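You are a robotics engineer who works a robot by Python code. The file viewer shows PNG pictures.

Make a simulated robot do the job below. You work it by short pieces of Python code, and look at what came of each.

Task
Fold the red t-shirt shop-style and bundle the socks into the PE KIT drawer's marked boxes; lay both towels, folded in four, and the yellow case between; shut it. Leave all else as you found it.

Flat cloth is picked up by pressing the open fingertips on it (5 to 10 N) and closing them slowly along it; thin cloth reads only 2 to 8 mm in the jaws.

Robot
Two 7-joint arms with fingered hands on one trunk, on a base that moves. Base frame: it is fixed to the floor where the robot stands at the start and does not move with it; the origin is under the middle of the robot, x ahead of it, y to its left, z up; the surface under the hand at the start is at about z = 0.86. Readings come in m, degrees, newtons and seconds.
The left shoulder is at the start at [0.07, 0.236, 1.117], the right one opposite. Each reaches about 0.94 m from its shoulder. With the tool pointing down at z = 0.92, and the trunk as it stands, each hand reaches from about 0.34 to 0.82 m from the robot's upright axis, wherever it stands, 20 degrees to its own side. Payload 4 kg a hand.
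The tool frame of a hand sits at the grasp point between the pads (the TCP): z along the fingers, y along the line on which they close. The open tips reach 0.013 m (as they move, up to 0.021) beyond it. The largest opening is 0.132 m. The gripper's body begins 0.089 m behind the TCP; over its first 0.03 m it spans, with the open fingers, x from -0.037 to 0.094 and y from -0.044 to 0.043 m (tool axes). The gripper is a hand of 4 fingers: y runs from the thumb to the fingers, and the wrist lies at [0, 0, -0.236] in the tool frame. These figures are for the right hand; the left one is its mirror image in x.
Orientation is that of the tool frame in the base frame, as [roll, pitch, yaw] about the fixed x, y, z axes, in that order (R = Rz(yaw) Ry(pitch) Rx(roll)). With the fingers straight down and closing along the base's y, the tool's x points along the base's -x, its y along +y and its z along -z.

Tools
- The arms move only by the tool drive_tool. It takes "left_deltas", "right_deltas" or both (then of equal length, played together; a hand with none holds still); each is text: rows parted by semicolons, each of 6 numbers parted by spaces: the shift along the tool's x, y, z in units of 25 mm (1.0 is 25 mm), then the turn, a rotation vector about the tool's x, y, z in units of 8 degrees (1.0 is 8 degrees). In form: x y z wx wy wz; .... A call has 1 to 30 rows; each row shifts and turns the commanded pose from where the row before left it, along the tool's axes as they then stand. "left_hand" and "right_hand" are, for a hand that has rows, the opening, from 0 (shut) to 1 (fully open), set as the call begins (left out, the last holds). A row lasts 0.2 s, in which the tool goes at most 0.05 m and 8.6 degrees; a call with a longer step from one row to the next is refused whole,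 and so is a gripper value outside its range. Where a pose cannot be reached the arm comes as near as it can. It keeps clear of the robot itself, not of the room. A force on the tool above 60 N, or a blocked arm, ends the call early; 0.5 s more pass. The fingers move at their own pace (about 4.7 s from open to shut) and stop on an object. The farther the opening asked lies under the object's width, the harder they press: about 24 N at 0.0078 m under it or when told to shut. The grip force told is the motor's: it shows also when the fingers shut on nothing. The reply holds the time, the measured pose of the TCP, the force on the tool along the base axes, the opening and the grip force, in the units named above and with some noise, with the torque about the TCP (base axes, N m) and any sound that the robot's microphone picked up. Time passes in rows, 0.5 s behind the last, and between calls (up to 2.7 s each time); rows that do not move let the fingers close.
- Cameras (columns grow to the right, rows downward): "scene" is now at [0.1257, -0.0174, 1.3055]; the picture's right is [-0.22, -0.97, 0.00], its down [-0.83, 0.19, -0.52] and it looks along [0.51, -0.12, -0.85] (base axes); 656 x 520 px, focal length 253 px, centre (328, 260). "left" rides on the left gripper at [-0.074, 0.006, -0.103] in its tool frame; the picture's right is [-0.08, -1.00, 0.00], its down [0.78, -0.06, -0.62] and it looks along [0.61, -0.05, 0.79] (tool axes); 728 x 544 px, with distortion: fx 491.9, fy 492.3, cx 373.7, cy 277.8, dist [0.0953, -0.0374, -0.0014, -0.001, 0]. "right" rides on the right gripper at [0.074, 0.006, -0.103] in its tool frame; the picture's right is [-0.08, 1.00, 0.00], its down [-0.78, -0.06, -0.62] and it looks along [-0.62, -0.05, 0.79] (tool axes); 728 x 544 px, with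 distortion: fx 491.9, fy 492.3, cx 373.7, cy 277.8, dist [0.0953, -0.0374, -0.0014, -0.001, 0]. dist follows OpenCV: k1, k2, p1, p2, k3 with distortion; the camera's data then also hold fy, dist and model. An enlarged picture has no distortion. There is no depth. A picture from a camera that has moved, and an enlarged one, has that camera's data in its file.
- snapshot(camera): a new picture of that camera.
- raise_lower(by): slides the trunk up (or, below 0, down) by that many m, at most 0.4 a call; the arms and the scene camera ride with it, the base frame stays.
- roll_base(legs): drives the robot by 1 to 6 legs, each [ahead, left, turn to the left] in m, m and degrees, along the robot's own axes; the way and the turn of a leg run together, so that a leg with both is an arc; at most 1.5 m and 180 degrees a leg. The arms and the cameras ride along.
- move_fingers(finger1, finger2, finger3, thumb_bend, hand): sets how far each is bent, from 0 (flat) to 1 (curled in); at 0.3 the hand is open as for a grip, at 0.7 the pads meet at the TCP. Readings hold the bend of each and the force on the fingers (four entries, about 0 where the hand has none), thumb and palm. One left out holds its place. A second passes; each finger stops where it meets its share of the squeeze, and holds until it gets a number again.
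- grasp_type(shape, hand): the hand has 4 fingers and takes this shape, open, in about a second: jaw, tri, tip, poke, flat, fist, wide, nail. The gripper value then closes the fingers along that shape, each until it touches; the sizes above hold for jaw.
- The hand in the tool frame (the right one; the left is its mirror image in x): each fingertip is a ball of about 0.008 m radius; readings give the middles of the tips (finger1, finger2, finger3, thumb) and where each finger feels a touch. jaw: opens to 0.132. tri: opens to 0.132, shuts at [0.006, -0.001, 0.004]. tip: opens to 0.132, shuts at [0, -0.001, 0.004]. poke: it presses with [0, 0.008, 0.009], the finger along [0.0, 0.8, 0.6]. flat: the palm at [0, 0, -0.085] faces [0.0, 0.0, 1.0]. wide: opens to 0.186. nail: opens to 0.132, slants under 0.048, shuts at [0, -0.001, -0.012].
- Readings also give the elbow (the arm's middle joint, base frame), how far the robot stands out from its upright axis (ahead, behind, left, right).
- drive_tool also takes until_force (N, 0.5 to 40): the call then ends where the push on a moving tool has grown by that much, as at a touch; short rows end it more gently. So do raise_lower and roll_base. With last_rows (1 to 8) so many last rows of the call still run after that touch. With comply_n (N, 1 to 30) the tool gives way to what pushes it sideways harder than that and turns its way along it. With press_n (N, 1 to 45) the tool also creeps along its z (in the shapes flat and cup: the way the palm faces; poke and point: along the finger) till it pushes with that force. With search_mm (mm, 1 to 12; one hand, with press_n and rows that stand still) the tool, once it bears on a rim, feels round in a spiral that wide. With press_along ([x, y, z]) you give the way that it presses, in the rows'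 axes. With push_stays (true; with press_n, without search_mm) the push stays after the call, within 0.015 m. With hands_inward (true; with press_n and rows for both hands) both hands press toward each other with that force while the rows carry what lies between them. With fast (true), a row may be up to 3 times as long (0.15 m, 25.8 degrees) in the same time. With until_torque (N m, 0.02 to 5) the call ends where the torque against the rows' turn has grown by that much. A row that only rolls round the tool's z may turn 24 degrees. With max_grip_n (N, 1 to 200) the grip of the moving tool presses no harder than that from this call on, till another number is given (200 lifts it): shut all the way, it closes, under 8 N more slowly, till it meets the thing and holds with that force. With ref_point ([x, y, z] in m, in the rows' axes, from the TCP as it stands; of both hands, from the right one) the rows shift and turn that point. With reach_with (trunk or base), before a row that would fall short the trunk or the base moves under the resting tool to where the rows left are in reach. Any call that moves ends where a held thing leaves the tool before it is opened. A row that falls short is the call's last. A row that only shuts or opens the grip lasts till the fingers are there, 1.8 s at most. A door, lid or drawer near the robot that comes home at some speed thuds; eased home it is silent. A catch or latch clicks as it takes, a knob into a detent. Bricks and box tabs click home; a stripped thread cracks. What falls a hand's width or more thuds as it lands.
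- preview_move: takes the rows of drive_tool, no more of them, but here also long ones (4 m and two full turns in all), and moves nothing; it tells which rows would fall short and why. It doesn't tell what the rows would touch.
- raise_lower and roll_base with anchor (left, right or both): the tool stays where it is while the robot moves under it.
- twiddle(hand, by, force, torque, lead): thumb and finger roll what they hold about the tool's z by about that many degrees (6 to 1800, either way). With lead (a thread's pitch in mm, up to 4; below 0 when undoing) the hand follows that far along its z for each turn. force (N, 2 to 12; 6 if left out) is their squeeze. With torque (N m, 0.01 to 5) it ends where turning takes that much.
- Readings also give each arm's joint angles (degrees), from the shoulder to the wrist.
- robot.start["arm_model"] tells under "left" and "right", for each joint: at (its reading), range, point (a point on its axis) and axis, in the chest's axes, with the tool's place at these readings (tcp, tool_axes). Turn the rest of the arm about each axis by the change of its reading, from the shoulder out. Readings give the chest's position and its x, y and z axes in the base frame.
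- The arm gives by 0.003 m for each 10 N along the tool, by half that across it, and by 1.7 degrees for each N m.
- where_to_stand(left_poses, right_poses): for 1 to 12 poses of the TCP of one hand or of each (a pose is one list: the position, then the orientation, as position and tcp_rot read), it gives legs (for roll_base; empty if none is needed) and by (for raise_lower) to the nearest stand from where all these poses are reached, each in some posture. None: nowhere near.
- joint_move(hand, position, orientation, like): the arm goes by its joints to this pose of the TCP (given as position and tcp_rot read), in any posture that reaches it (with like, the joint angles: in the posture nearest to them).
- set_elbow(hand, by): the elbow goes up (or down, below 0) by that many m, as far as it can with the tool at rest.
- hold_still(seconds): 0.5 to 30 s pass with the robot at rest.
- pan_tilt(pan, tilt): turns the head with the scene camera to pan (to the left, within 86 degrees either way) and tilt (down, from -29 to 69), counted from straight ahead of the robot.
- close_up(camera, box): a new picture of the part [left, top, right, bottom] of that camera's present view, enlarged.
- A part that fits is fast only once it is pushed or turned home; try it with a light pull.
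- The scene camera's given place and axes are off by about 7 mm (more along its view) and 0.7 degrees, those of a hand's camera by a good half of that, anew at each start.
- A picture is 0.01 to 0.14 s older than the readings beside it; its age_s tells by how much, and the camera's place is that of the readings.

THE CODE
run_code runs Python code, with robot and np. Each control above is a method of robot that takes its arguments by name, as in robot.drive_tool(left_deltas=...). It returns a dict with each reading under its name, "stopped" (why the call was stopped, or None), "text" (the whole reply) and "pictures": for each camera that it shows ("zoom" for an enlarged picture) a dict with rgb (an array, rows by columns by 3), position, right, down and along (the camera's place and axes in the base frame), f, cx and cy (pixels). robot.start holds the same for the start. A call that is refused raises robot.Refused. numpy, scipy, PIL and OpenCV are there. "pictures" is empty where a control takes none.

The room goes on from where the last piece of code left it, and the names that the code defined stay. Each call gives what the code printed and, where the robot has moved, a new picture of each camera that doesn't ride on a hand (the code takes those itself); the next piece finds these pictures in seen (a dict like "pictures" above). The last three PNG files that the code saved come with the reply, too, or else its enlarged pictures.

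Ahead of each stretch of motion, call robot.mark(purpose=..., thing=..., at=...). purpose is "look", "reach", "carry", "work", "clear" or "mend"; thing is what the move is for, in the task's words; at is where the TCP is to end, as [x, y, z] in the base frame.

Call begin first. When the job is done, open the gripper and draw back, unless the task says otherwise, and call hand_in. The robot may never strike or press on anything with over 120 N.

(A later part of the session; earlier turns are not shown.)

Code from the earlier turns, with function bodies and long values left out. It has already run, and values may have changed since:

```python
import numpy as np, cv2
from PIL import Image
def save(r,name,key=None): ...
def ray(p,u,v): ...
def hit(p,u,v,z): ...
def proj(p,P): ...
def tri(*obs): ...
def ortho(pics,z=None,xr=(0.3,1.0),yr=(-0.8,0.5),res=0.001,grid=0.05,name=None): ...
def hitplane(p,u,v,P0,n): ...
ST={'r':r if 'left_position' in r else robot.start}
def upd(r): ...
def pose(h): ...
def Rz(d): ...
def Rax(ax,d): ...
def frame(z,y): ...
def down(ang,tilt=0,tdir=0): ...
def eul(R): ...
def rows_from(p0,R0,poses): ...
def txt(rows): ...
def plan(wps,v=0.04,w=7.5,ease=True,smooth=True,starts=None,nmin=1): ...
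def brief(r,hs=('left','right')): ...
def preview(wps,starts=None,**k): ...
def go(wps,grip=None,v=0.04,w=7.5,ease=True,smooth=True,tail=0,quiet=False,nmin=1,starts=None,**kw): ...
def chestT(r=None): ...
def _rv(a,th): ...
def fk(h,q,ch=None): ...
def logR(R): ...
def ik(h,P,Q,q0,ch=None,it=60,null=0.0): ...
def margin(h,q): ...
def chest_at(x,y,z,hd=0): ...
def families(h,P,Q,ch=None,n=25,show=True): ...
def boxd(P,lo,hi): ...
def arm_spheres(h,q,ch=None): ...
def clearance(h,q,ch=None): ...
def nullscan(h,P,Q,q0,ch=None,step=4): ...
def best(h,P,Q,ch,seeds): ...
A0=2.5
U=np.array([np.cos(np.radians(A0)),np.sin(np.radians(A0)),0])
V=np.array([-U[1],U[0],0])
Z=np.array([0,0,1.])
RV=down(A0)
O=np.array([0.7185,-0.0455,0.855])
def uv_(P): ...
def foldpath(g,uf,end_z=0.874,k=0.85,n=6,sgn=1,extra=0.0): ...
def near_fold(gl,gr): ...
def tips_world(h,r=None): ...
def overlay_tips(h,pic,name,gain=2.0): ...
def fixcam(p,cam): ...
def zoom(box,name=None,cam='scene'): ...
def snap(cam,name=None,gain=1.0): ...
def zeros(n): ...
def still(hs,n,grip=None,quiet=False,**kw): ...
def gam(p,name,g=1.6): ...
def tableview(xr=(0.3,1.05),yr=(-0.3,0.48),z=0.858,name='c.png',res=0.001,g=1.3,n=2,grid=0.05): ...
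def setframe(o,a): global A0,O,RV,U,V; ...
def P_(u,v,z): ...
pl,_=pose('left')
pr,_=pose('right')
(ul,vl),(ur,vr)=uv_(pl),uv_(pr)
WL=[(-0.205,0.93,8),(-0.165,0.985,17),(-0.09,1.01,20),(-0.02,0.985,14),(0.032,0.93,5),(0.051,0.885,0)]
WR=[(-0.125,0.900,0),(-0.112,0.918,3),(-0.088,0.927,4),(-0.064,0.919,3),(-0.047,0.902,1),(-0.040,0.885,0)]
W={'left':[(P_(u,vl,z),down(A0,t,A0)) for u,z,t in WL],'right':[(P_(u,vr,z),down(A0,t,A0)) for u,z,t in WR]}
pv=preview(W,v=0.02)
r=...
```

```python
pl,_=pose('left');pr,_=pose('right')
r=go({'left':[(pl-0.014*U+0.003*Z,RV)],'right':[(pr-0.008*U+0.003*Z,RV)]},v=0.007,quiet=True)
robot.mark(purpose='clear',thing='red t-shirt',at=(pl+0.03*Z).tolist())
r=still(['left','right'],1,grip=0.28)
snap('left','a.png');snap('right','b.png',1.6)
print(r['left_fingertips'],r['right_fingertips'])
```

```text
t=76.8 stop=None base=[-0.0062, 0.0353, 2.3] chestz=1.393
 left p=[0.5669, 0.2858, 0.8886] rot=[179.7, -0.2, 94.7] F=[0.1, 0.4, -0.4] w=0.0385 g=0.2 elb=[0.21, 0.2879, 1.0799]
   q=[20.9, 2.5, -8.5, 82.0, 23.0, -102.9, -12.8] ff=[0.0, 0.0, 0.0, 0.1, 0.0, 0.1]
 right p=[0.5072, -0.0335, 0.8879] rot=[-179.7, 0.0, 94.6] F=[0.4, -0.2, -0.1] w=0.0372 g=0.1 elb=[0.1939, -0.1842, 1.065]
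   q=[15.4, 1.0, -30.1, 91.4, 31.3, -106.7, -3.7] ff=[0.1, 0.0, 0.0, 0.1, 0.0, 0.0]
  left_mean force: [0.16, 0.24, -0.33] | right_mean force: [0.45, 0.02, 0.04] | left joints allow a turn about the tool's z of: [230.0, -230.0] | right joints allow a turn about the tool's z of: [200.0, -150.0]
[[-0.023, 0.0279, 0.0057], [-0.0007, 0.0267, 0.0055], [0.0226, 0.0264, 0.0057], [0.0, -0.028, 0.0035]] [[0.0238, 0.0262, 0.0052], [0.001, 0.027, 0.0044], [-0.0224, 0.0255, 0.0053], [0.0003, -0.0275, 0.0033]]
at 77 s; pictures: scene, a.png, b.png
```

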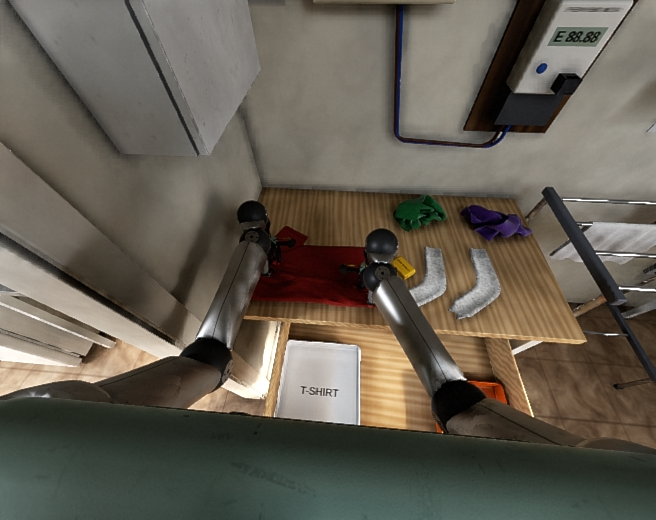

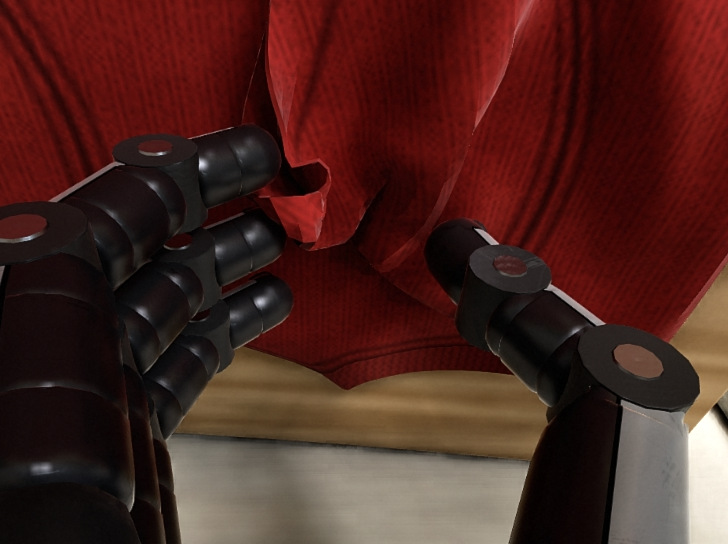

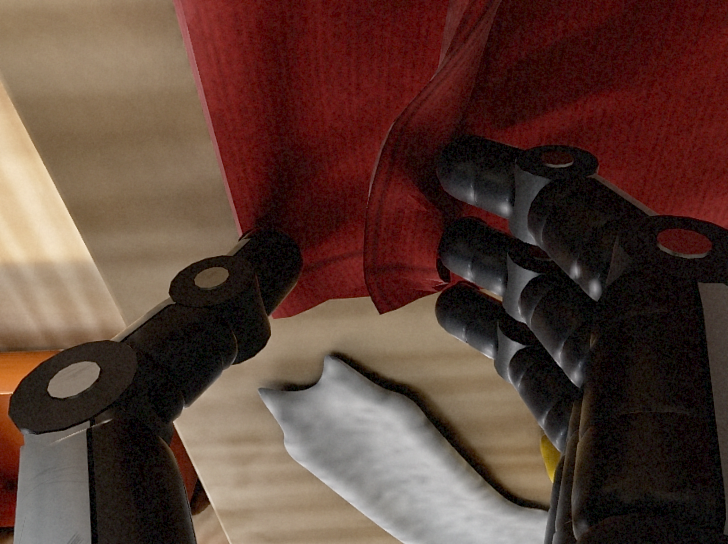

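```python
pl,_=pose('left');pr,_=pose('right')
robot.mark(purpose='reach',thing='red t-shirt',at=[0.75,0.29,0.875])
W={'left':[(pl+0.055*U,RV),(pl+0.10*U+0.025*Z,RV)],'right':[(pr+0.055*U,RV),(pr+0.10*U+0.025*Z,RV)]}
r=go(W,v=0.015)
snap('left','a.png');snap('right','b.png',1.6)
r=upd(robot.roll_base(legs=[[0.08,0.0,0]]));brief(r)
_=tableview(xr=(0.3,0.95))
```

```text
t=79.2 stop=None base=[-0.0062, 0.0353, 2.3] chestz=1.393
 left p=[0.6659, 0.2945, 0.9131] rot=[-179.6, 0.3, 94.7] F=[0.4, 0.1, -0.4] w=0.0380 g=0.0 elb=[0.3069, 0.276, 1.149]
   q=[40.4, -0.7, -3.4, 55.1, 18.8, -96.0, -13.1] ff=[0.0, 0.1, 0.0, 0.1, 0.0, 0.0]
 right p=[0.6072, -0.025, 0.9126] rot=[180.0, 0.0, 94.8] F=[0.1, 0.1, 0.0] w=0.0372 g=0.1 elb=[0.2711, -0.1411, 1.1101]
   q=[30.0, -6.3, -22.1, 71.2, 27.1, -102.4, -6.9] ff=[0.0, 0.0, 0.0, 0.0, 0.0, 0.0]
  left joints allow a turn about the tool's z of: [250.0, -250.0] | right joints allow a turn about the tool's z of: [230.0, -250.0]
t=80.9 stop=None base=[0.0769, 0.0367, 2.2] chestz=1.393
 left p=[0.7465, 0.2973, 0.913] rot=[-179.6, 0.3, 94.7] F=[0.5, 0.1, 0.0] w=0.0380 g=0.1 elb=[0.3868, 0.278, 1.149]
   q=[40.4, -0.7, -3.4, 55.2, 18.8, -96.0, -13.1] ff=[0.0, 0.0, 0.0, 0.0, 0.0, 0.1]
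 right p=[0.6866, -0.022, 0.9127] rot=[180.0, 0.0, 94.7] F=[0.1, -0.2, -0.1] w=0.0372 g=0.2 elb=[0.3499, -0.1379, 1.1101]
   q=[30.0, -6.3, -22.2, 71.4, 27.1, -102.5, -6.8] ff=[0.0, 0.0, 0.0, 0.0, 0.0, 0.1]
at 81 s; pictures: scene, a.png, b.png, c.png
```

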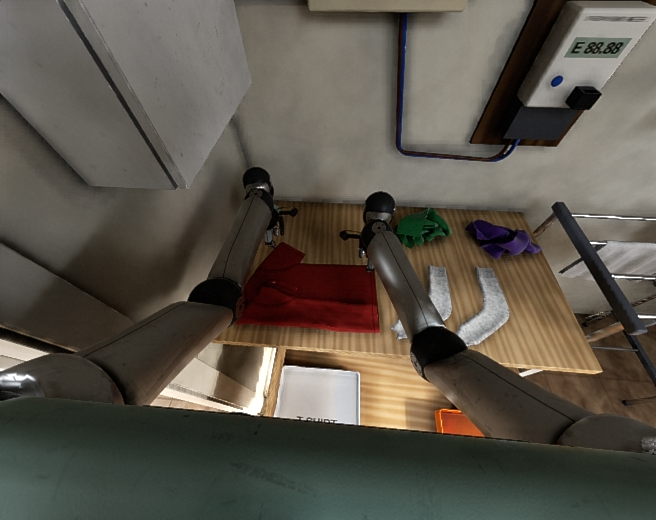

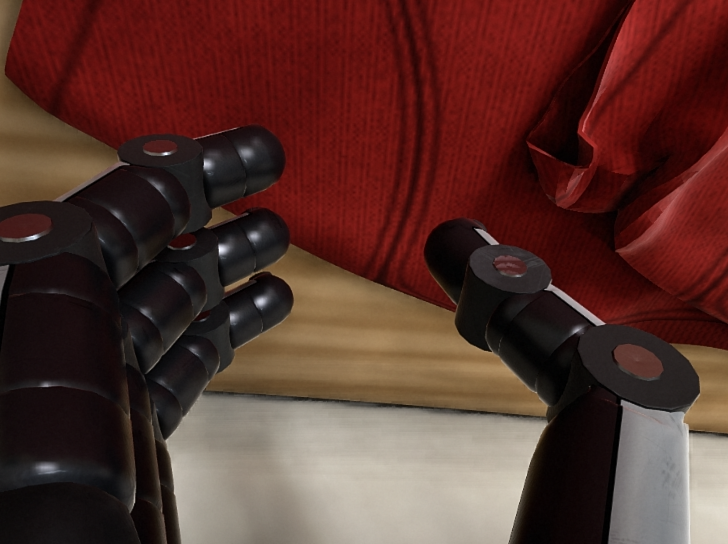

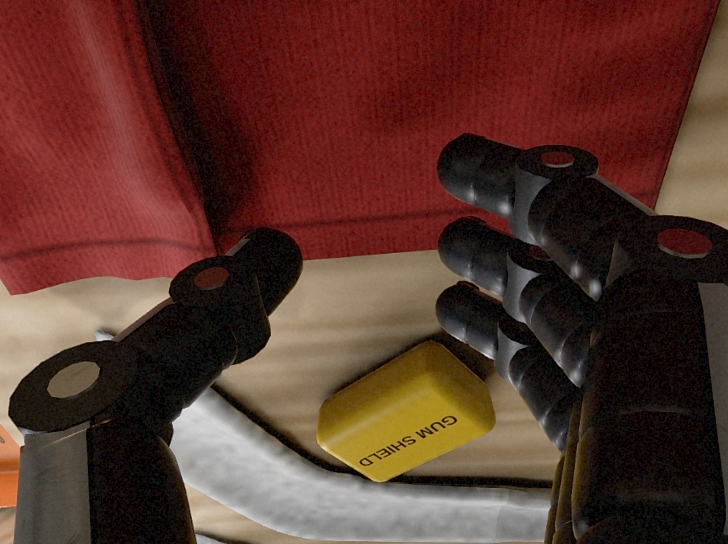

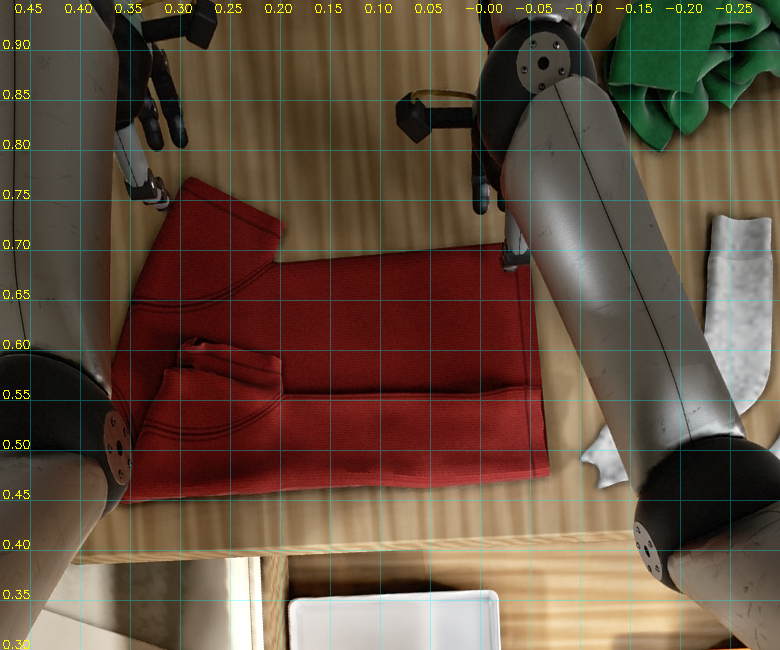

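```python
L4=snap('left','a.png');R4=snap('right','b.png',1.8)
```

```text
at 81 s; pictures: a.png, b.png
```

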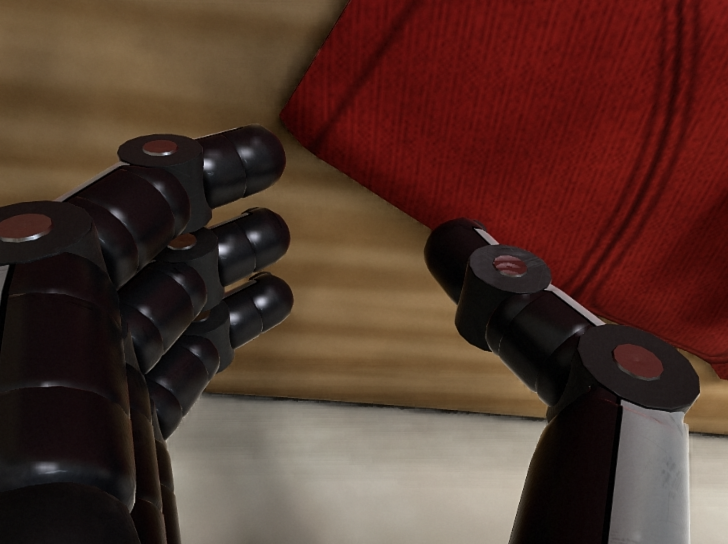

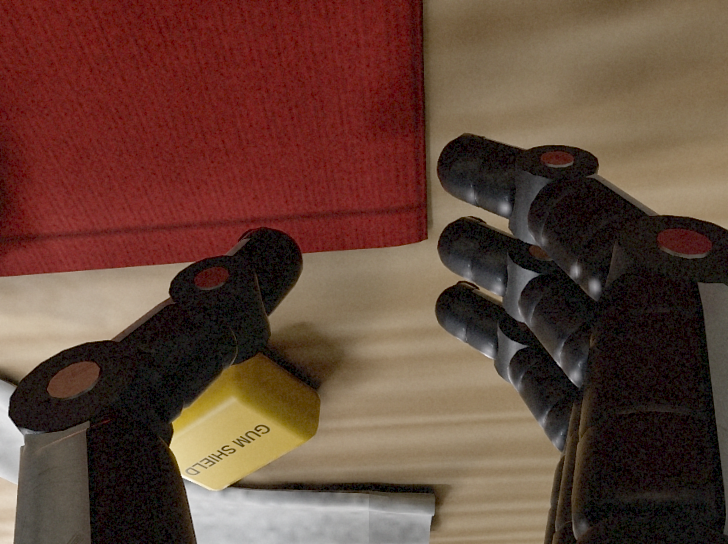

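```python
B2=hit(L4,279,117,0.860);C2=hit(R4,427,239,0.862);print(B2,C2,hit(R4,422,0,0.862),hit(R4,0,275,0.862))
gl=B2-0.023*U-0.008*V;gr=C2-0.020*U+0.024*V
print(gl,gr)
W={'left':[([gl[0],gl[1],0.879],RV)],'right':[([gr[0],gr[1],0.880],RV)]}
pv=preview(W,v=0.012)
if 'every row' in pv['text']:
    robot.mark(purpose='reach',thing='red t-shirt',at=[gl[0],gl[1],0.874])
    r=go(W,v=0.012,quiet=True)
    r=still(['left','right'],6,press_n=7)
    snap('left','a.png');snap('right','b.png',1.8)
```

```text
[0.7736 0.2858 0.86  ] [ 0.7076 -0.048   0.862 ] [0.7004 0.0282 0.862 ] [ 0.5472 -0.0658  0.862 ]
[0.7513 0.276  0.86  ] [ 0.6857 -0.0257  0.862 ]
5 rows: every row is in reach
left fingertips at the last pose, as now bent (base frame): [[0.779, 0.255, 0.874], [0.776, 0.278, 0.874], [0.775, 0.301, 0.874], [0.723, 0.273, 0.876]]
right fingertips at the last pose, as now bent (base frame): [[0.711, -0.001, 0.874], [0.713, -0.023, 0.875], [0.714, -0.046, 0.875], [0.658, -0.028, 0.877]]
t=83.9 stop=None base=[0.0767, 0.0367, 2.2] chestz=1.393
 left p=[0.751, 0.2761, 0.8733] rot=[-179.6, 0.2, 94.7] F=[-0.8, 1.0, 8.0] w=0.0372 g=0.0 elb=[0.396, 0.2641, 1.1602]
   q=[42.7, -3.3, -2.1, 44.5, 17.6, -87.4, -11.2] ff=[0.1, 0.1, 0.1, 0.0, 0.1, 0.0]
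 right p=[0.6857, -0.0254, 0.8756] rot=[-179.9, 0.0, 94.8] F=[-0.4, -1.0, 7.8] w=0.0377 g=0.0 elb=[0.346, -0.1299, 1.109]
   q=[29.2, -7.9, -19.3, 65.6, 25.9, -96.3, -7.8] ff=[0.0, 0.1, 0.0, 0.0, 0.1, 0.1]
  left_mean force: [-0.32, 0.84, 4.6] | right_mean force: [-0.22, -0.48, 4.77] | left joints allow a turn about the tool's z of: [230.0, -220.0] | right joints allow a turn about the tool's z of: [100.0, -280.0]
at 84 s; pictures: scene, a.png, b.png
```

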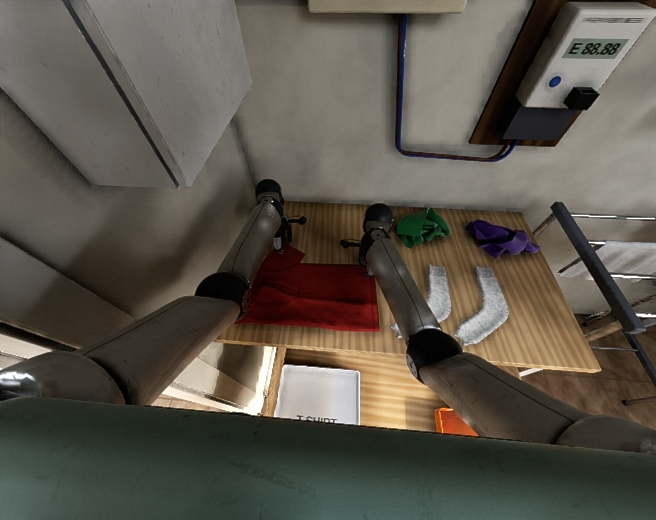

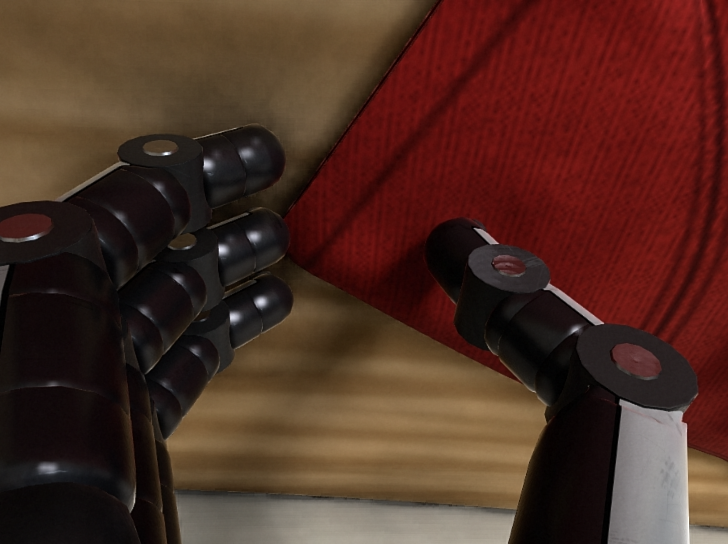

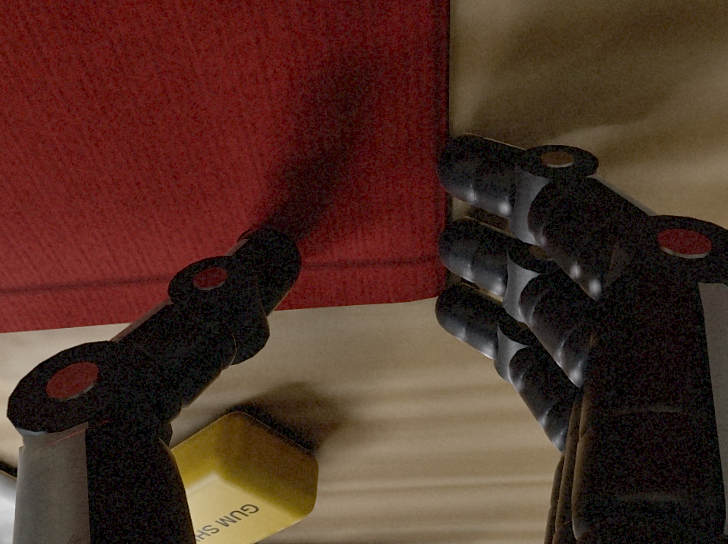

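```python
r=still(['left','right'],7,grip=0,press_n=7)
print(r['left_fingertips'],r['right_fingertips'])
snap('left','a.png');snap('right','b.png',1.8);_=tableview(xr=(0.3,0.95))
```

```text
t=87.7 stop=None base=[0.0767, 0.0367, 2.2] chestz=1.393
 left p=[0.7505, 0.2757, 0.872] rot=[180.0, 0.2, 94.8] F=[-1.8, -0.1, 7.7] w=0.0000 g=23.8 elb=[0.395, 0.264, 1.158]
   q=[42.3, -3.4, -2.1, 44.9, 17.6, -87.1, -11.1] ff=[0.0, 5.0, 0.0, 0.0, 0.0, 0.0]
 right p=[0.6856, -0.0254, 0.8773] rot=[179.7, 0.0, 94.7] F=[-1.0, 0.4, 7.4] w=0.0000 g=24.1 elb=[0.3448, -0.1308, 1.108]
   q=[28.9, -7.8, -19.4, 66.2, 26.0, -96.2, -7.8] ff=[0.0, 5.0, 0.1, 0.0, 0.1, 0.1]
  left_mean force: [-1.74, 0.01, 6.56] | left_touch: [-, [0.0018, 0.0037, 0.0134], -, -] | right_mean force: [-1.37, 0.11, 7.42] | right_touch: [-, [0.0007, 0.0062, 0.017], -, -] | left joints allow a turn about the tool's z of: [230.0, -220.0] | right joints allow a turn about the tool's z of: [100.0, -280.0]
[[-0.0219, -0.0116, 0.0003], [0.0006, 0.0059, 0.0045], [0.0228, -0.0124, -0.0013], [-0.0001, -0.0101, 0.0019]] [[0.0231, -0.0085, 0.001], [-0.0005, 0.0068, 0.0076], [-0.0225, -0.0087, -0.001], [-0.0003, -0.0037, -0.0005]]
at 88 s; pictures: scene, a.png, b.png, c.png
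```

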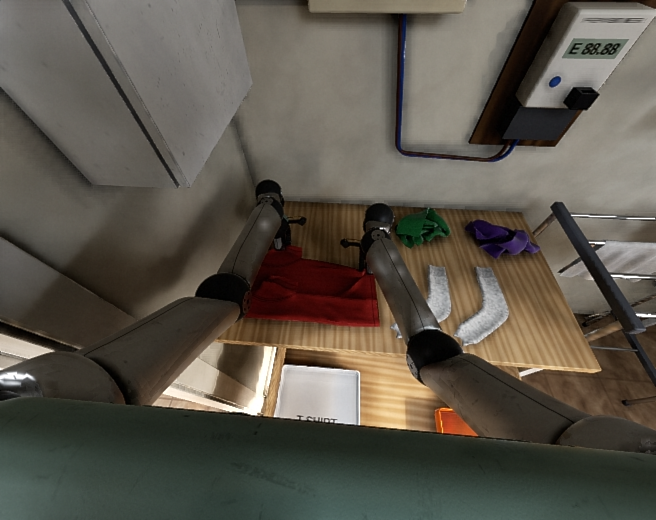

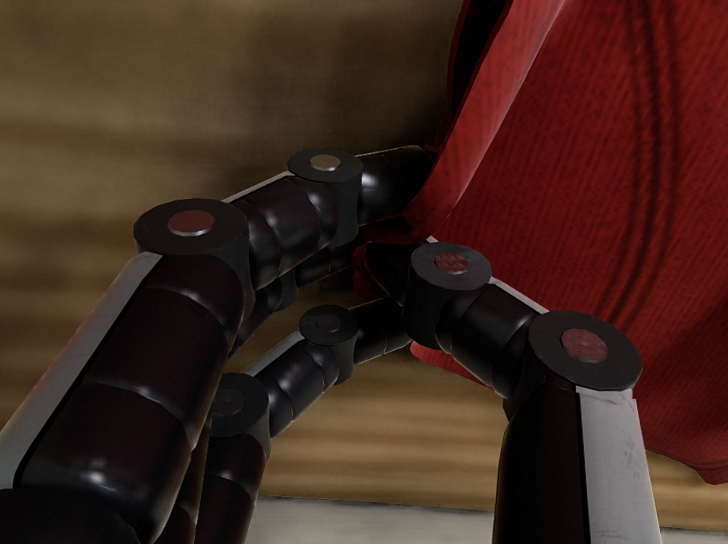

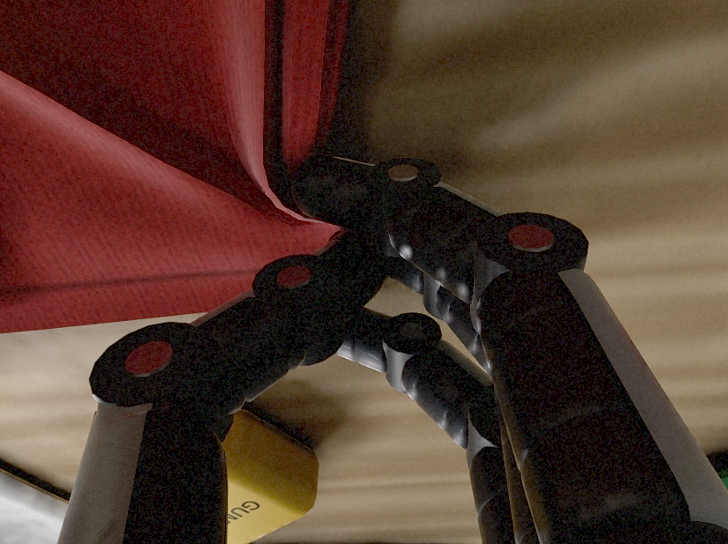

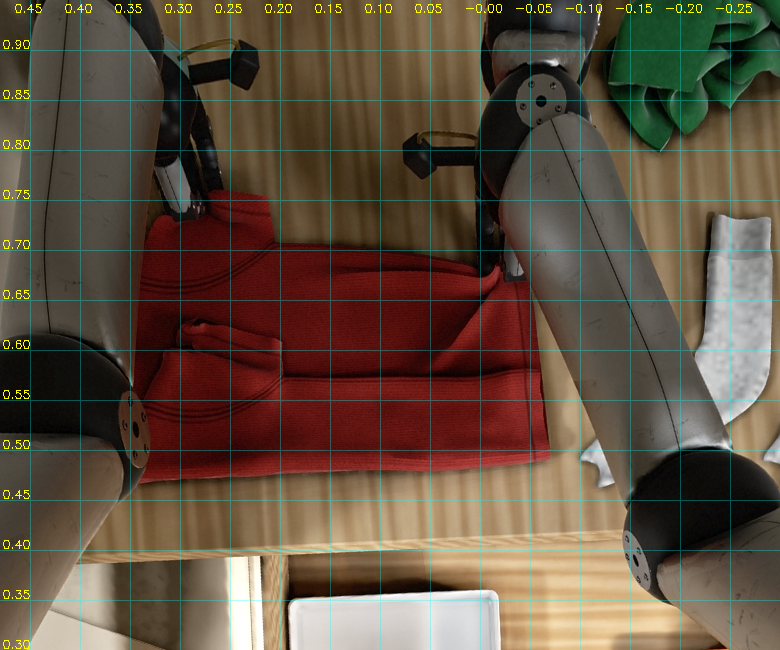

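```python
setframe((0.561,-0.060),4.5)
pl,_=pose('left');pr,_=pose('right');(ul,vl),(ur,vr)=uv_(pl),uv_(pr);print(ul,vl,ur,vr)
WL=[(0.215,0.915,5),(0.18,0.968,13),(0.11,0.992,20),(0.04,0.975,24),(-0.008,0.935,25),(-0.028,0.895,25)]
WR=[(0.130,0.895,3),(0.118,0.914,9),(0.097,0.922,15),(0.076,0.917,20),(0.060,0.905,24),(0.050,0.892,25)]
W={'left':[(P_(u,vl,z),down(A0,t,A0)) for u,z,t in WL],'right':[(P_(u,vr,z),down(A0,t,A0)) for u,z,t in WR]}
pv=preview(W,v=0.02)
if 'every row' in pv['text']:
    robot.mark(purpose='work',thing='red t-shirt',at=W['left'][-1][0].tolist())
    r=go(W,v=0.02)
    snap('left','a.png');snap('right','b.png',1.6);_=tableview(xr=(0.3,0.95))
```

```text
0.2152545531782652 0.31979715029378447 0.12693058449533112 0.02471733641947675
20 rows: every row is in reach
left fingertips at the last pose, as now bent (base frame): [[0.5, 0.233, 0.887], [0.516, 0.257, 0.89], [0.494, 0.279, 0.887], [0.499, 0.256, 0.885]]
right fingertips at the last pose, as now bent (base frame): [[0.6, -0.009, 0.884], [0.619, -0.031, 0.884], [0.602, -0.055, 0.886], [0.605, -0.032, 0.888]]
t=92.3 stop=None base=[0.0767, 0.0367, 2.2] chestz=1.393
 left p=[0.5077, 0.2572, 0.8913] rot=[155.0, -0.3, 94.5] F=[0.1, 2.0, -0.6] w=0.0000 g=24.1 elb=[0.068, 0.335, 1.0571]
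   q=[-16.3, 11.9, -19.1, 122.1, 27.2, -78.7, -2.7] ff=[0.0, 0.1, 0.1, 0.0, 0.1, 0.1]
 right p=[0.6087, -0.0318, 0.8881] rot=[155.2, 0.0, 94.3] F=[0.0, 0.2, 0.4] w=0.0000 g=24.3 elb=[0.2109, -0.2171, 1.05]
   q=[4.9, 6.9, -35.0, 103.0, 33.7, -80.7, -0.2] ff=[0.0, 0.0, 0.1, 0.1, 0.1, 0.0]
  left joints allow a turn about the tool's z of: [310.0, -90.0] | right joints allow a turn about the tool's z of: [70.0, -350.0]
at 93 s; pictures: scene, a.png, b.png, c.png
```

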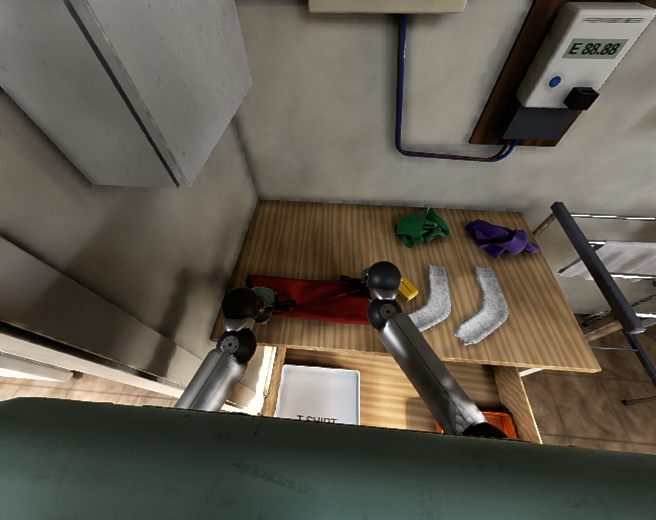

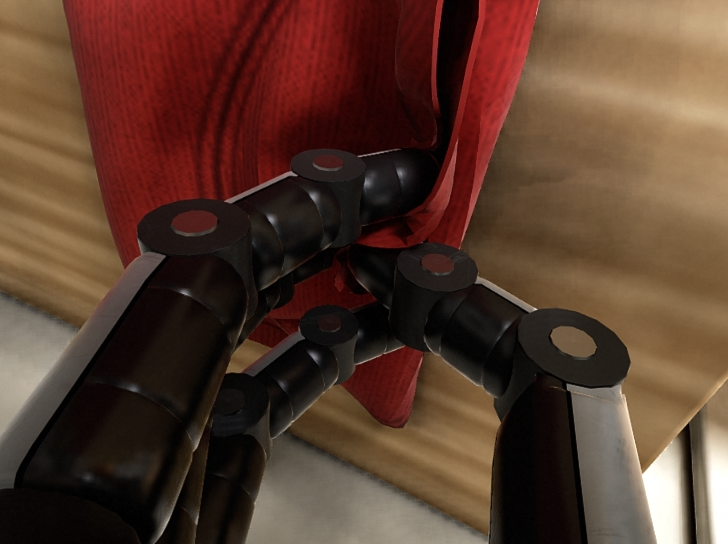

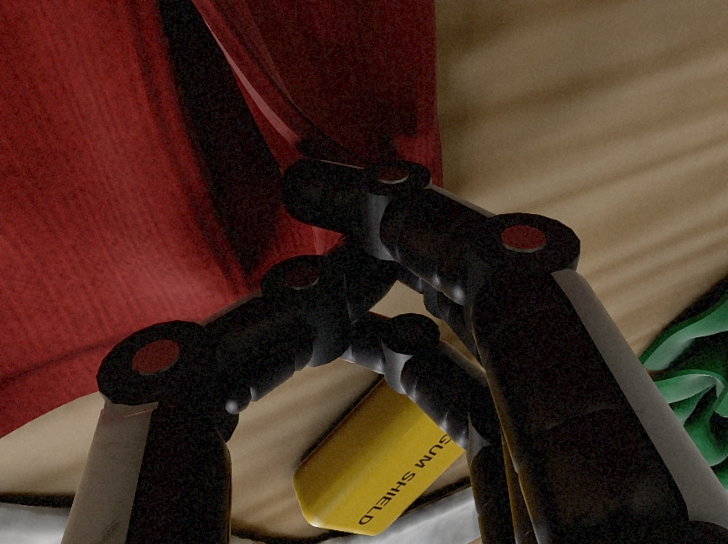

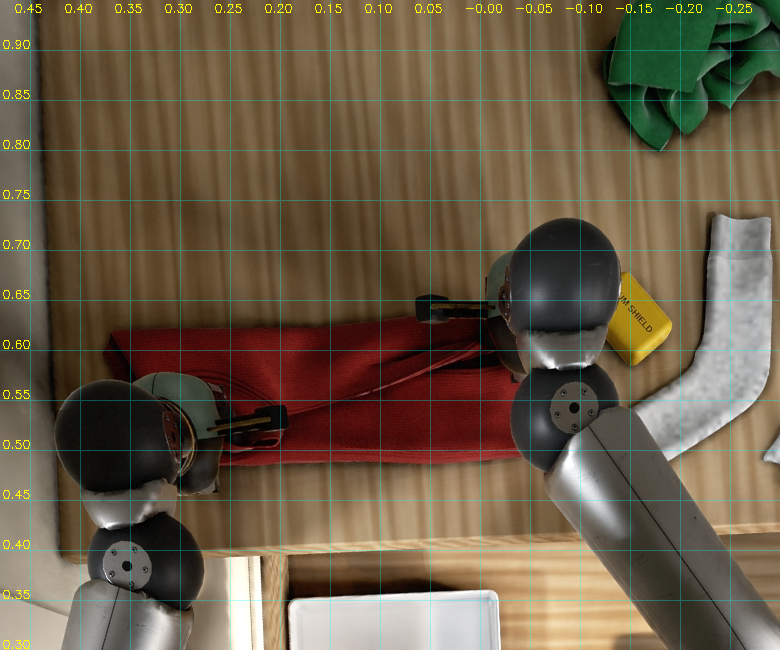

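```python
WL=[(0.01,0.925,22),(0.07,0.955,18),(0.11,0.955,15)]
WR=[(0.065,0.902,22),(0.090,0.910,18),(0.108,0.908,15)]
W={'left':[(P_(u,vl,z),down(A0,t,A0)) for u,z,t in WL],'right':[(P_(u,vr,z),down(A0,t,A0)) for u,z,t in WR]}
robot.mark(purpose='mend',thing='red t-shirt',at=W['left'][-1][0].tolist())
r=go(W,v=0.018)
snap('left','a.png');snap('right','b.png',1.6);_=tableview(xr=(0.3,0.95))
```

```text
t=95.2 stop=None base=[0.0767, 0.0367, 2.2] chestz=1.393
 left p=[0.6455, 0.2672, 0.9555] rot=[165.0, 0.2, 94.6] F=[0.1, 1.0, -0.8] w=0.0000 g=23.8 elb=[0.249, 0.3021, 1.064]
   q=[13.9, 4.9, -12.8, 102.1, 22.6, -100.7, -6.8] ff=[0.1, 0.0, 0.0, 0.0, 0.0, 0.0]
 right p=[0.667, -0.0263, 0.9088] rot=[164.9, 0.1, 95.0] F=[0.0, 0.3, 0.0] w=0.0000 g=23.8 elb=[0.2861, -0.171, 1.0708]
   q=[17.6, -0.8, -27.4, 89.6, 28.8, -92.0, -4.1] ff=[0.1, 0.0, 0.1, 0.1, 0.0, 0.1]
  left joints allow a turn about the tool's z of: [190.0, -210.0] | right joints allow a turn about the tool's z of: [220.0, -260.0]
at 96 s; pictures: scene, a.png, b.png, c.png
```

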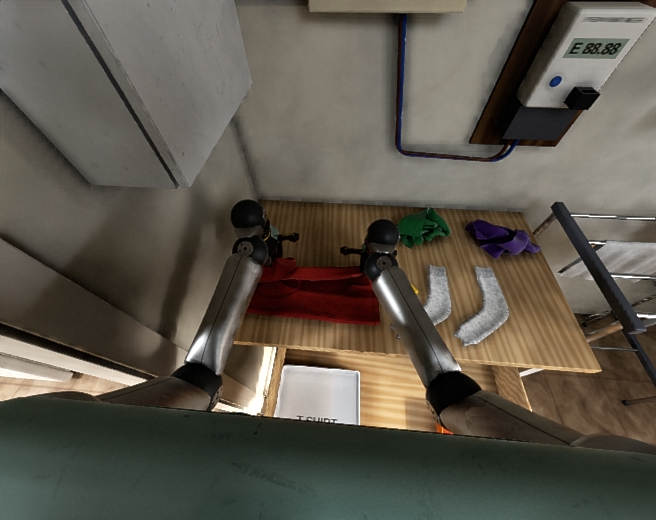

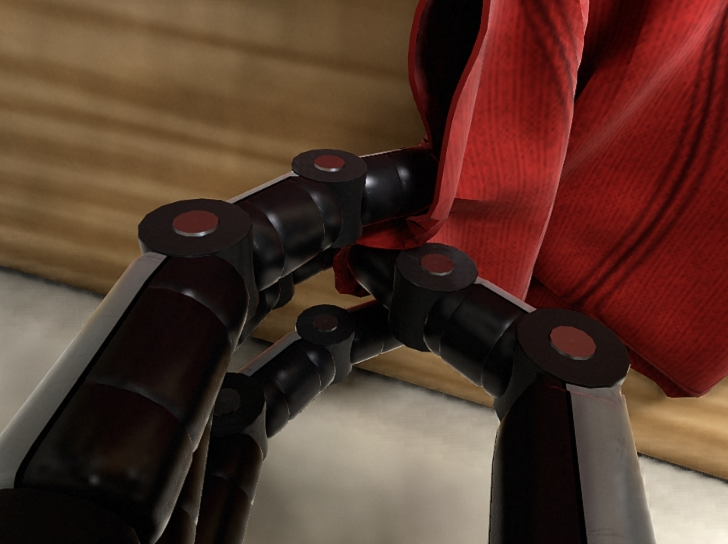

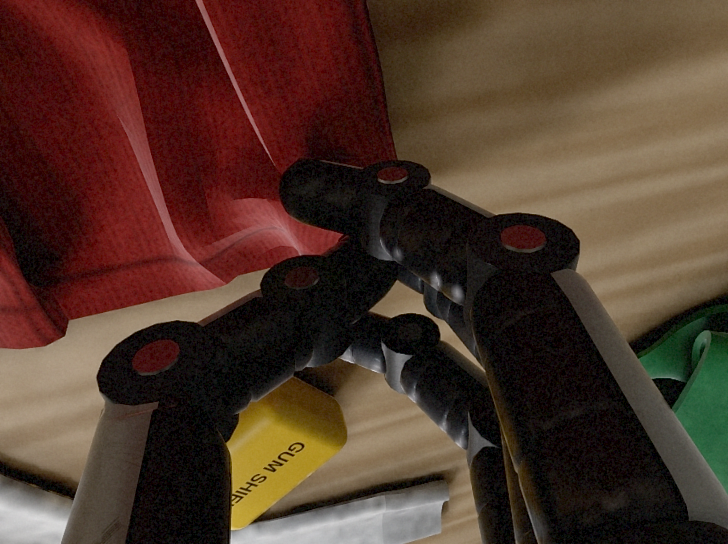

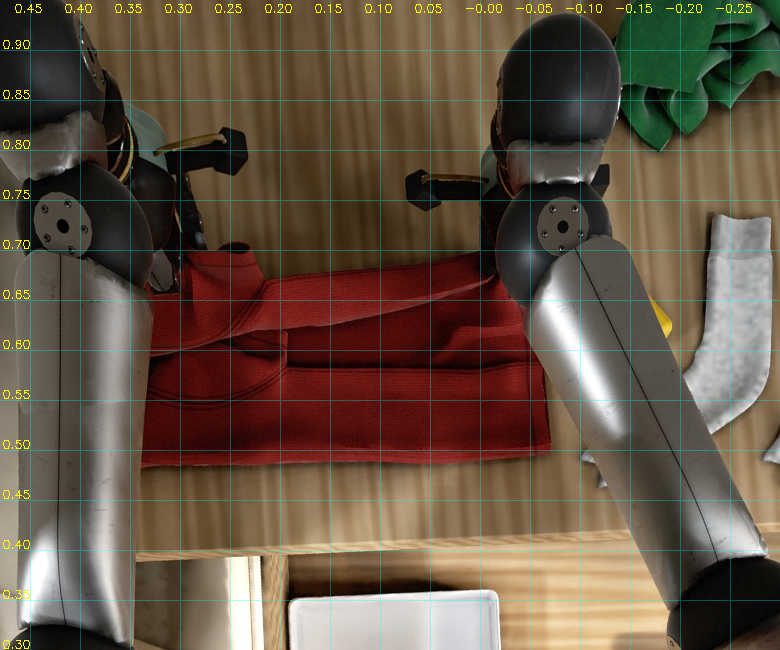

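```python
WL=[(0.18,0.935,8),(0.228,0.897,0)]
WR=[(0.135,0.900,8),(0.156,0.890,0)]
W={'left':[(P_(u,vl,z),down(A0,t,A0)) for u,z,t in WL],'right':[(P_(u,vr,z),down(A0,t,A0)) for u,z,t in WR]}
pv=preview(W,v=0.018)
if 'every row' in pv['text']:
    robot.mark(purpose='mend',thing='red t-shirt',at=W['left'][-1][0].tolist())
    r=go(W,v=0.018)
    snap('left','a.png');snap('right','b.png',1.6);_=tableview(xr=(0.3,0.95))
```

```text
9 rows: every row is in reach
left fingertips at the last pose, as now bent (base frame): [[0.753, 0.252, 0.898], [0.771, 0.277, 0.89], [0.75, 0.298, 0.898], [0.757, 0.276, 0.897]]
right fingertips at the last pose, as now bent (base frame): [[0.705, -0.001, 0.89], [0.723, -0.023, 0.881], [0.709, -0.047, 0.889], [0.716, -0.023, 0.892]]
t=99.2 stop=None base=[0.0767, 0.0367, 2.2] chestz=1.393
 left p=[0.7638, 0.2762, 0.8965] rot=[179.9, -0.1, 94.3] F=[0.0, 0.2, 0.1] w=0.0000 g=23.8 elb=[0.4021, 0.267, 1.1662]
   q=[44.1, -2.8, -3.0, 46.0, 15.3, -89.8, -9.0] ff=[0.0, 0.0, 0.0, 0.0, 0.0, 0.0]
 right p=[0.7148, -0.023, 0.8895] rot=[-179.9, 0.0, 94.2] F=[0.1, 0.3, 0.0] w=0.0034 g=6.4 elb=[0.369, -0.1231, 1.1279]
   q=[34.2, -9.2, -16.9, 59.8, 23.2, -95.3, -6.2] ff=[0.0, 0.0, 0.0, 0.0, 0.1, 0.0]
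  left joints allow a turn about the tool's z of: [230.0, -220.0] | right joints allow a turn about the tool's z of: [100.0, -270.0]
at 100 s; pictures: scene, a.png, b.png, c.png
```

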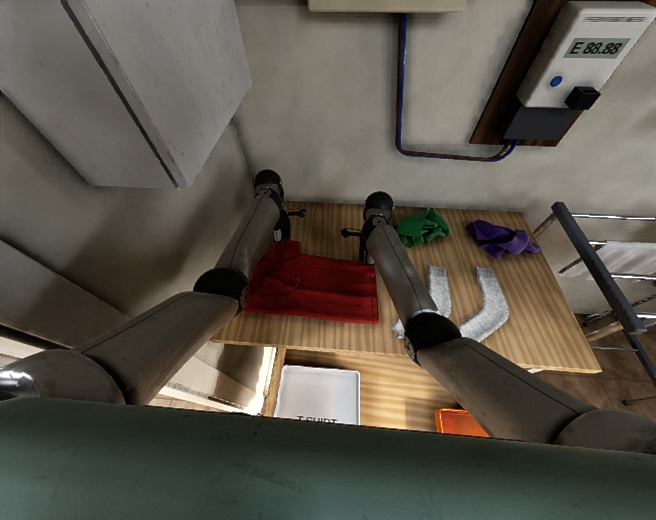

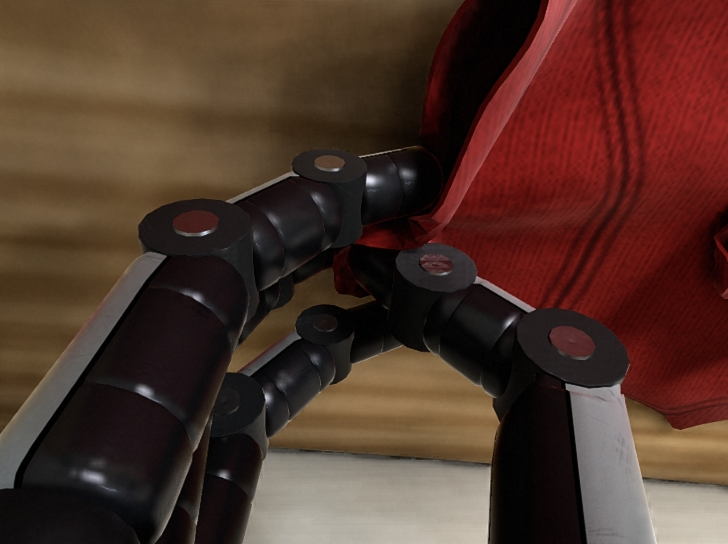

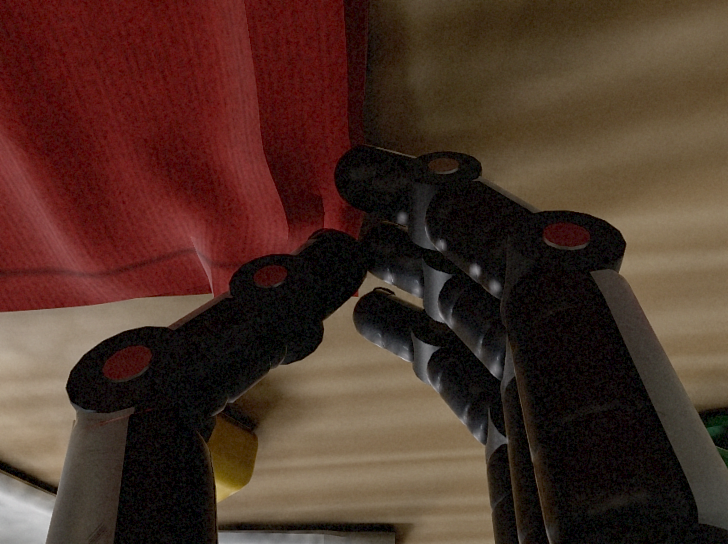

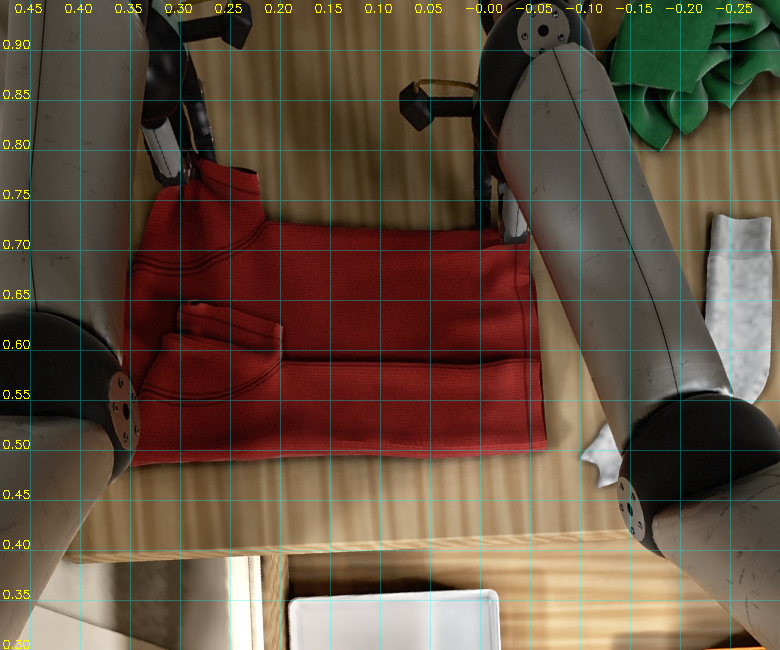

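```python
r=ST['r'];print(r['right_fingertips'],r['right_bend'],r['left_fingertips'],r['left_bend'])
gam(zoom([230,130,470,340],cam='right'),'a.png',2.3)
S=snap('scene');uv=proj(S,[pose('right')[0]])[0]
gam(zoom([uv[0]-40,uv[1]-30,uv[0]+40,uv[1]+33]),'b.png',1.8)
r=upd(robot.hold_still(seconds=0.5));brief(r,['right']);print(r['right_fingertips'],r['right_bend'])
gam(zoom([230,130,470,340],cam='right'),'c.png',2.3)
```

```text
[[0.0233, 0.0004, 0.0029], [-0.0005, 0.0058, 0.006], [-0.0235, 0.0005, 0.0039], [-0.0004, -0.0088, -0.0007]] [0.73, 0.7, 0.73, 0.67] [[-0.0232, -0.012, -0.0018], [0.0, 0.0081, 0.007], [0.023, -0.0124, -0.0013], [-0.0002, -0.0058, 0.0003]] [0.78, 0.69, 0.79, 0.69]
t=100.1 stop=None base=[0.0767, 0.0367, 2.2] chestz=1.393
 right p=[0.7148, -0.0229, 0.8894] rot=[180.0, 0.0, 94.2] F=[0.1, 0.2, 0.0] w=0.0000 g=0.0 elb=[0.369, -0.1231, 1.1279]
   q=[34.2, -9.2, -16.9, 59.8, 23.2, -95.3, -6.2] ff=[0.1, 0.0, 0.1, 0.0, 0.0, 0.0]
  left_mean force: [0.11, 0.25, -0.34] | right_mean force: [0.13, 0.22, 0.0]
[[0.0227, 0.0033, 0.005], [-0.0005, 0.0058, 0.006], [-0.022, 0.004, 0.0045], [0.0001, -0.0124, 0.0031]] [0.72, 0.71, 0.71, 0.68]
at 100 s; pictures: scene, a.png, b.png, c.png
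```

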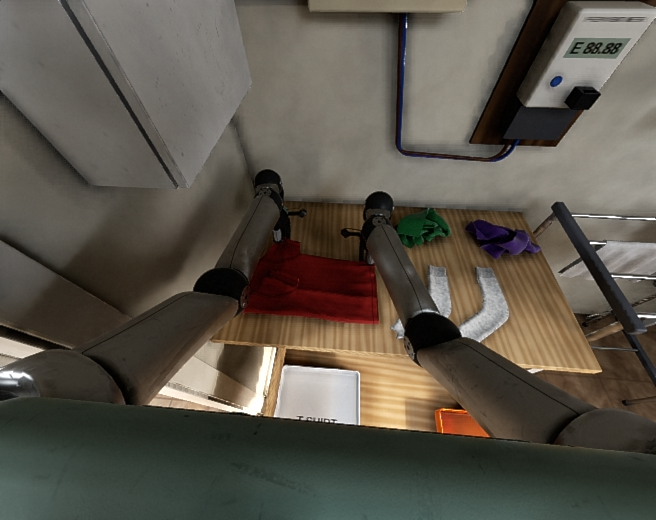

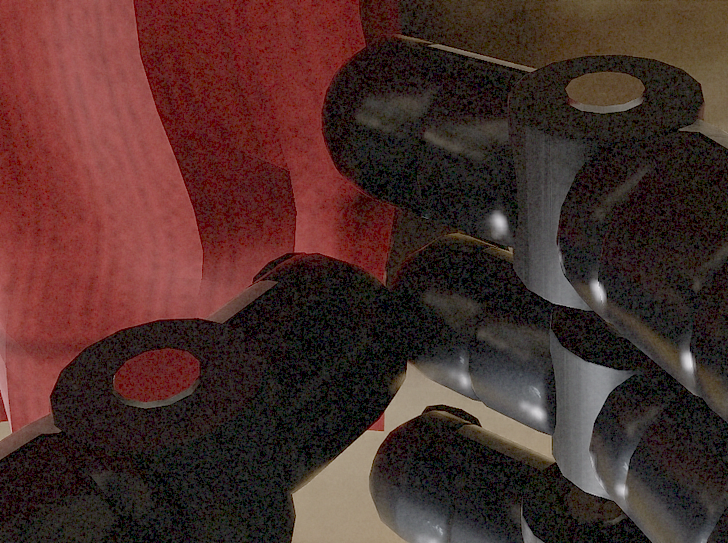

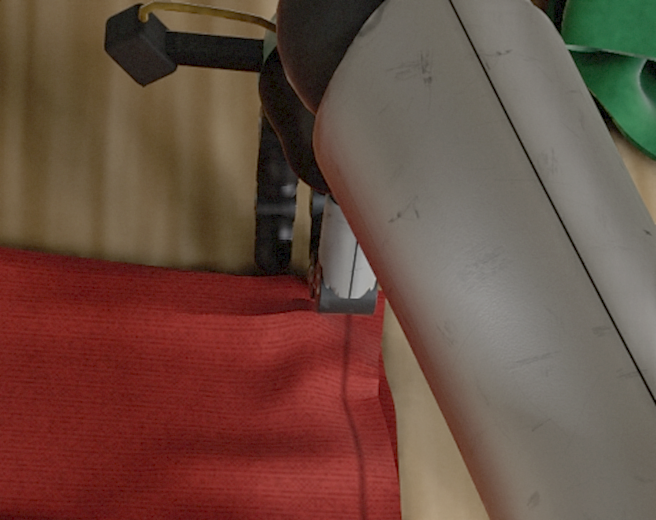

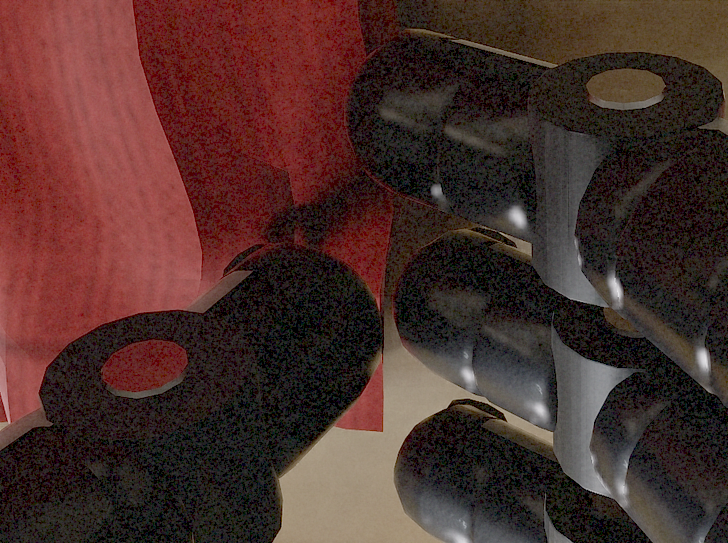

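```python
Zr=zoom([230,130,470,340],cam='right')
C3=hit(Zr,383,430,0.862);print(C3,hit(Zr,395,5,0.862))
gr=C3-0.029*U+0.026*V
robot.mark(purpose='mend',thing='red t-shirt',at=[gr[0],gr[1],0.876])
r=go({'right':[([gr[0],gr[1],0.893],RV)]},grip={'right':0.33},v=0.004,quiet=True,tail=1)
r=go({'right':[([gr[0],gr[1],0.880],RV)]},v=0.007,quiet=True)
r=still(['right'],6,press_n=7)
snap('right','a.png',1.8)
```

```text
[ 0.7099 -0.0575  0.862 ] [0.7126 0.0005 0.862 ]
t=105.3 stop=None base=[0.0767, 0.0367, 2.2] chestz=1.393
 right p=[0.6802, -0.0342, 0.8762] rot=[179.8, -0.2, 94.2] F=[-0.8, -0.5, 7.8] w=0.0434 g=0.1 elb=[0.337, -0.1382, 1.1009]
   q=[27.2, -6.7, -18.8, 69.2, 24.3, -97.2, -6.4] ff=[0.0, 0.0, 0.0, 0.1, 0.1, 0.0]
  left_mean force: [0.14, 0.24, -0.37] | right_mean force: [-0.19, -0.15, 5.19] | right joints allow a turn about the tool's z of: [120.0, -260.0]
at 105 s; pictures: scene, a.png
```

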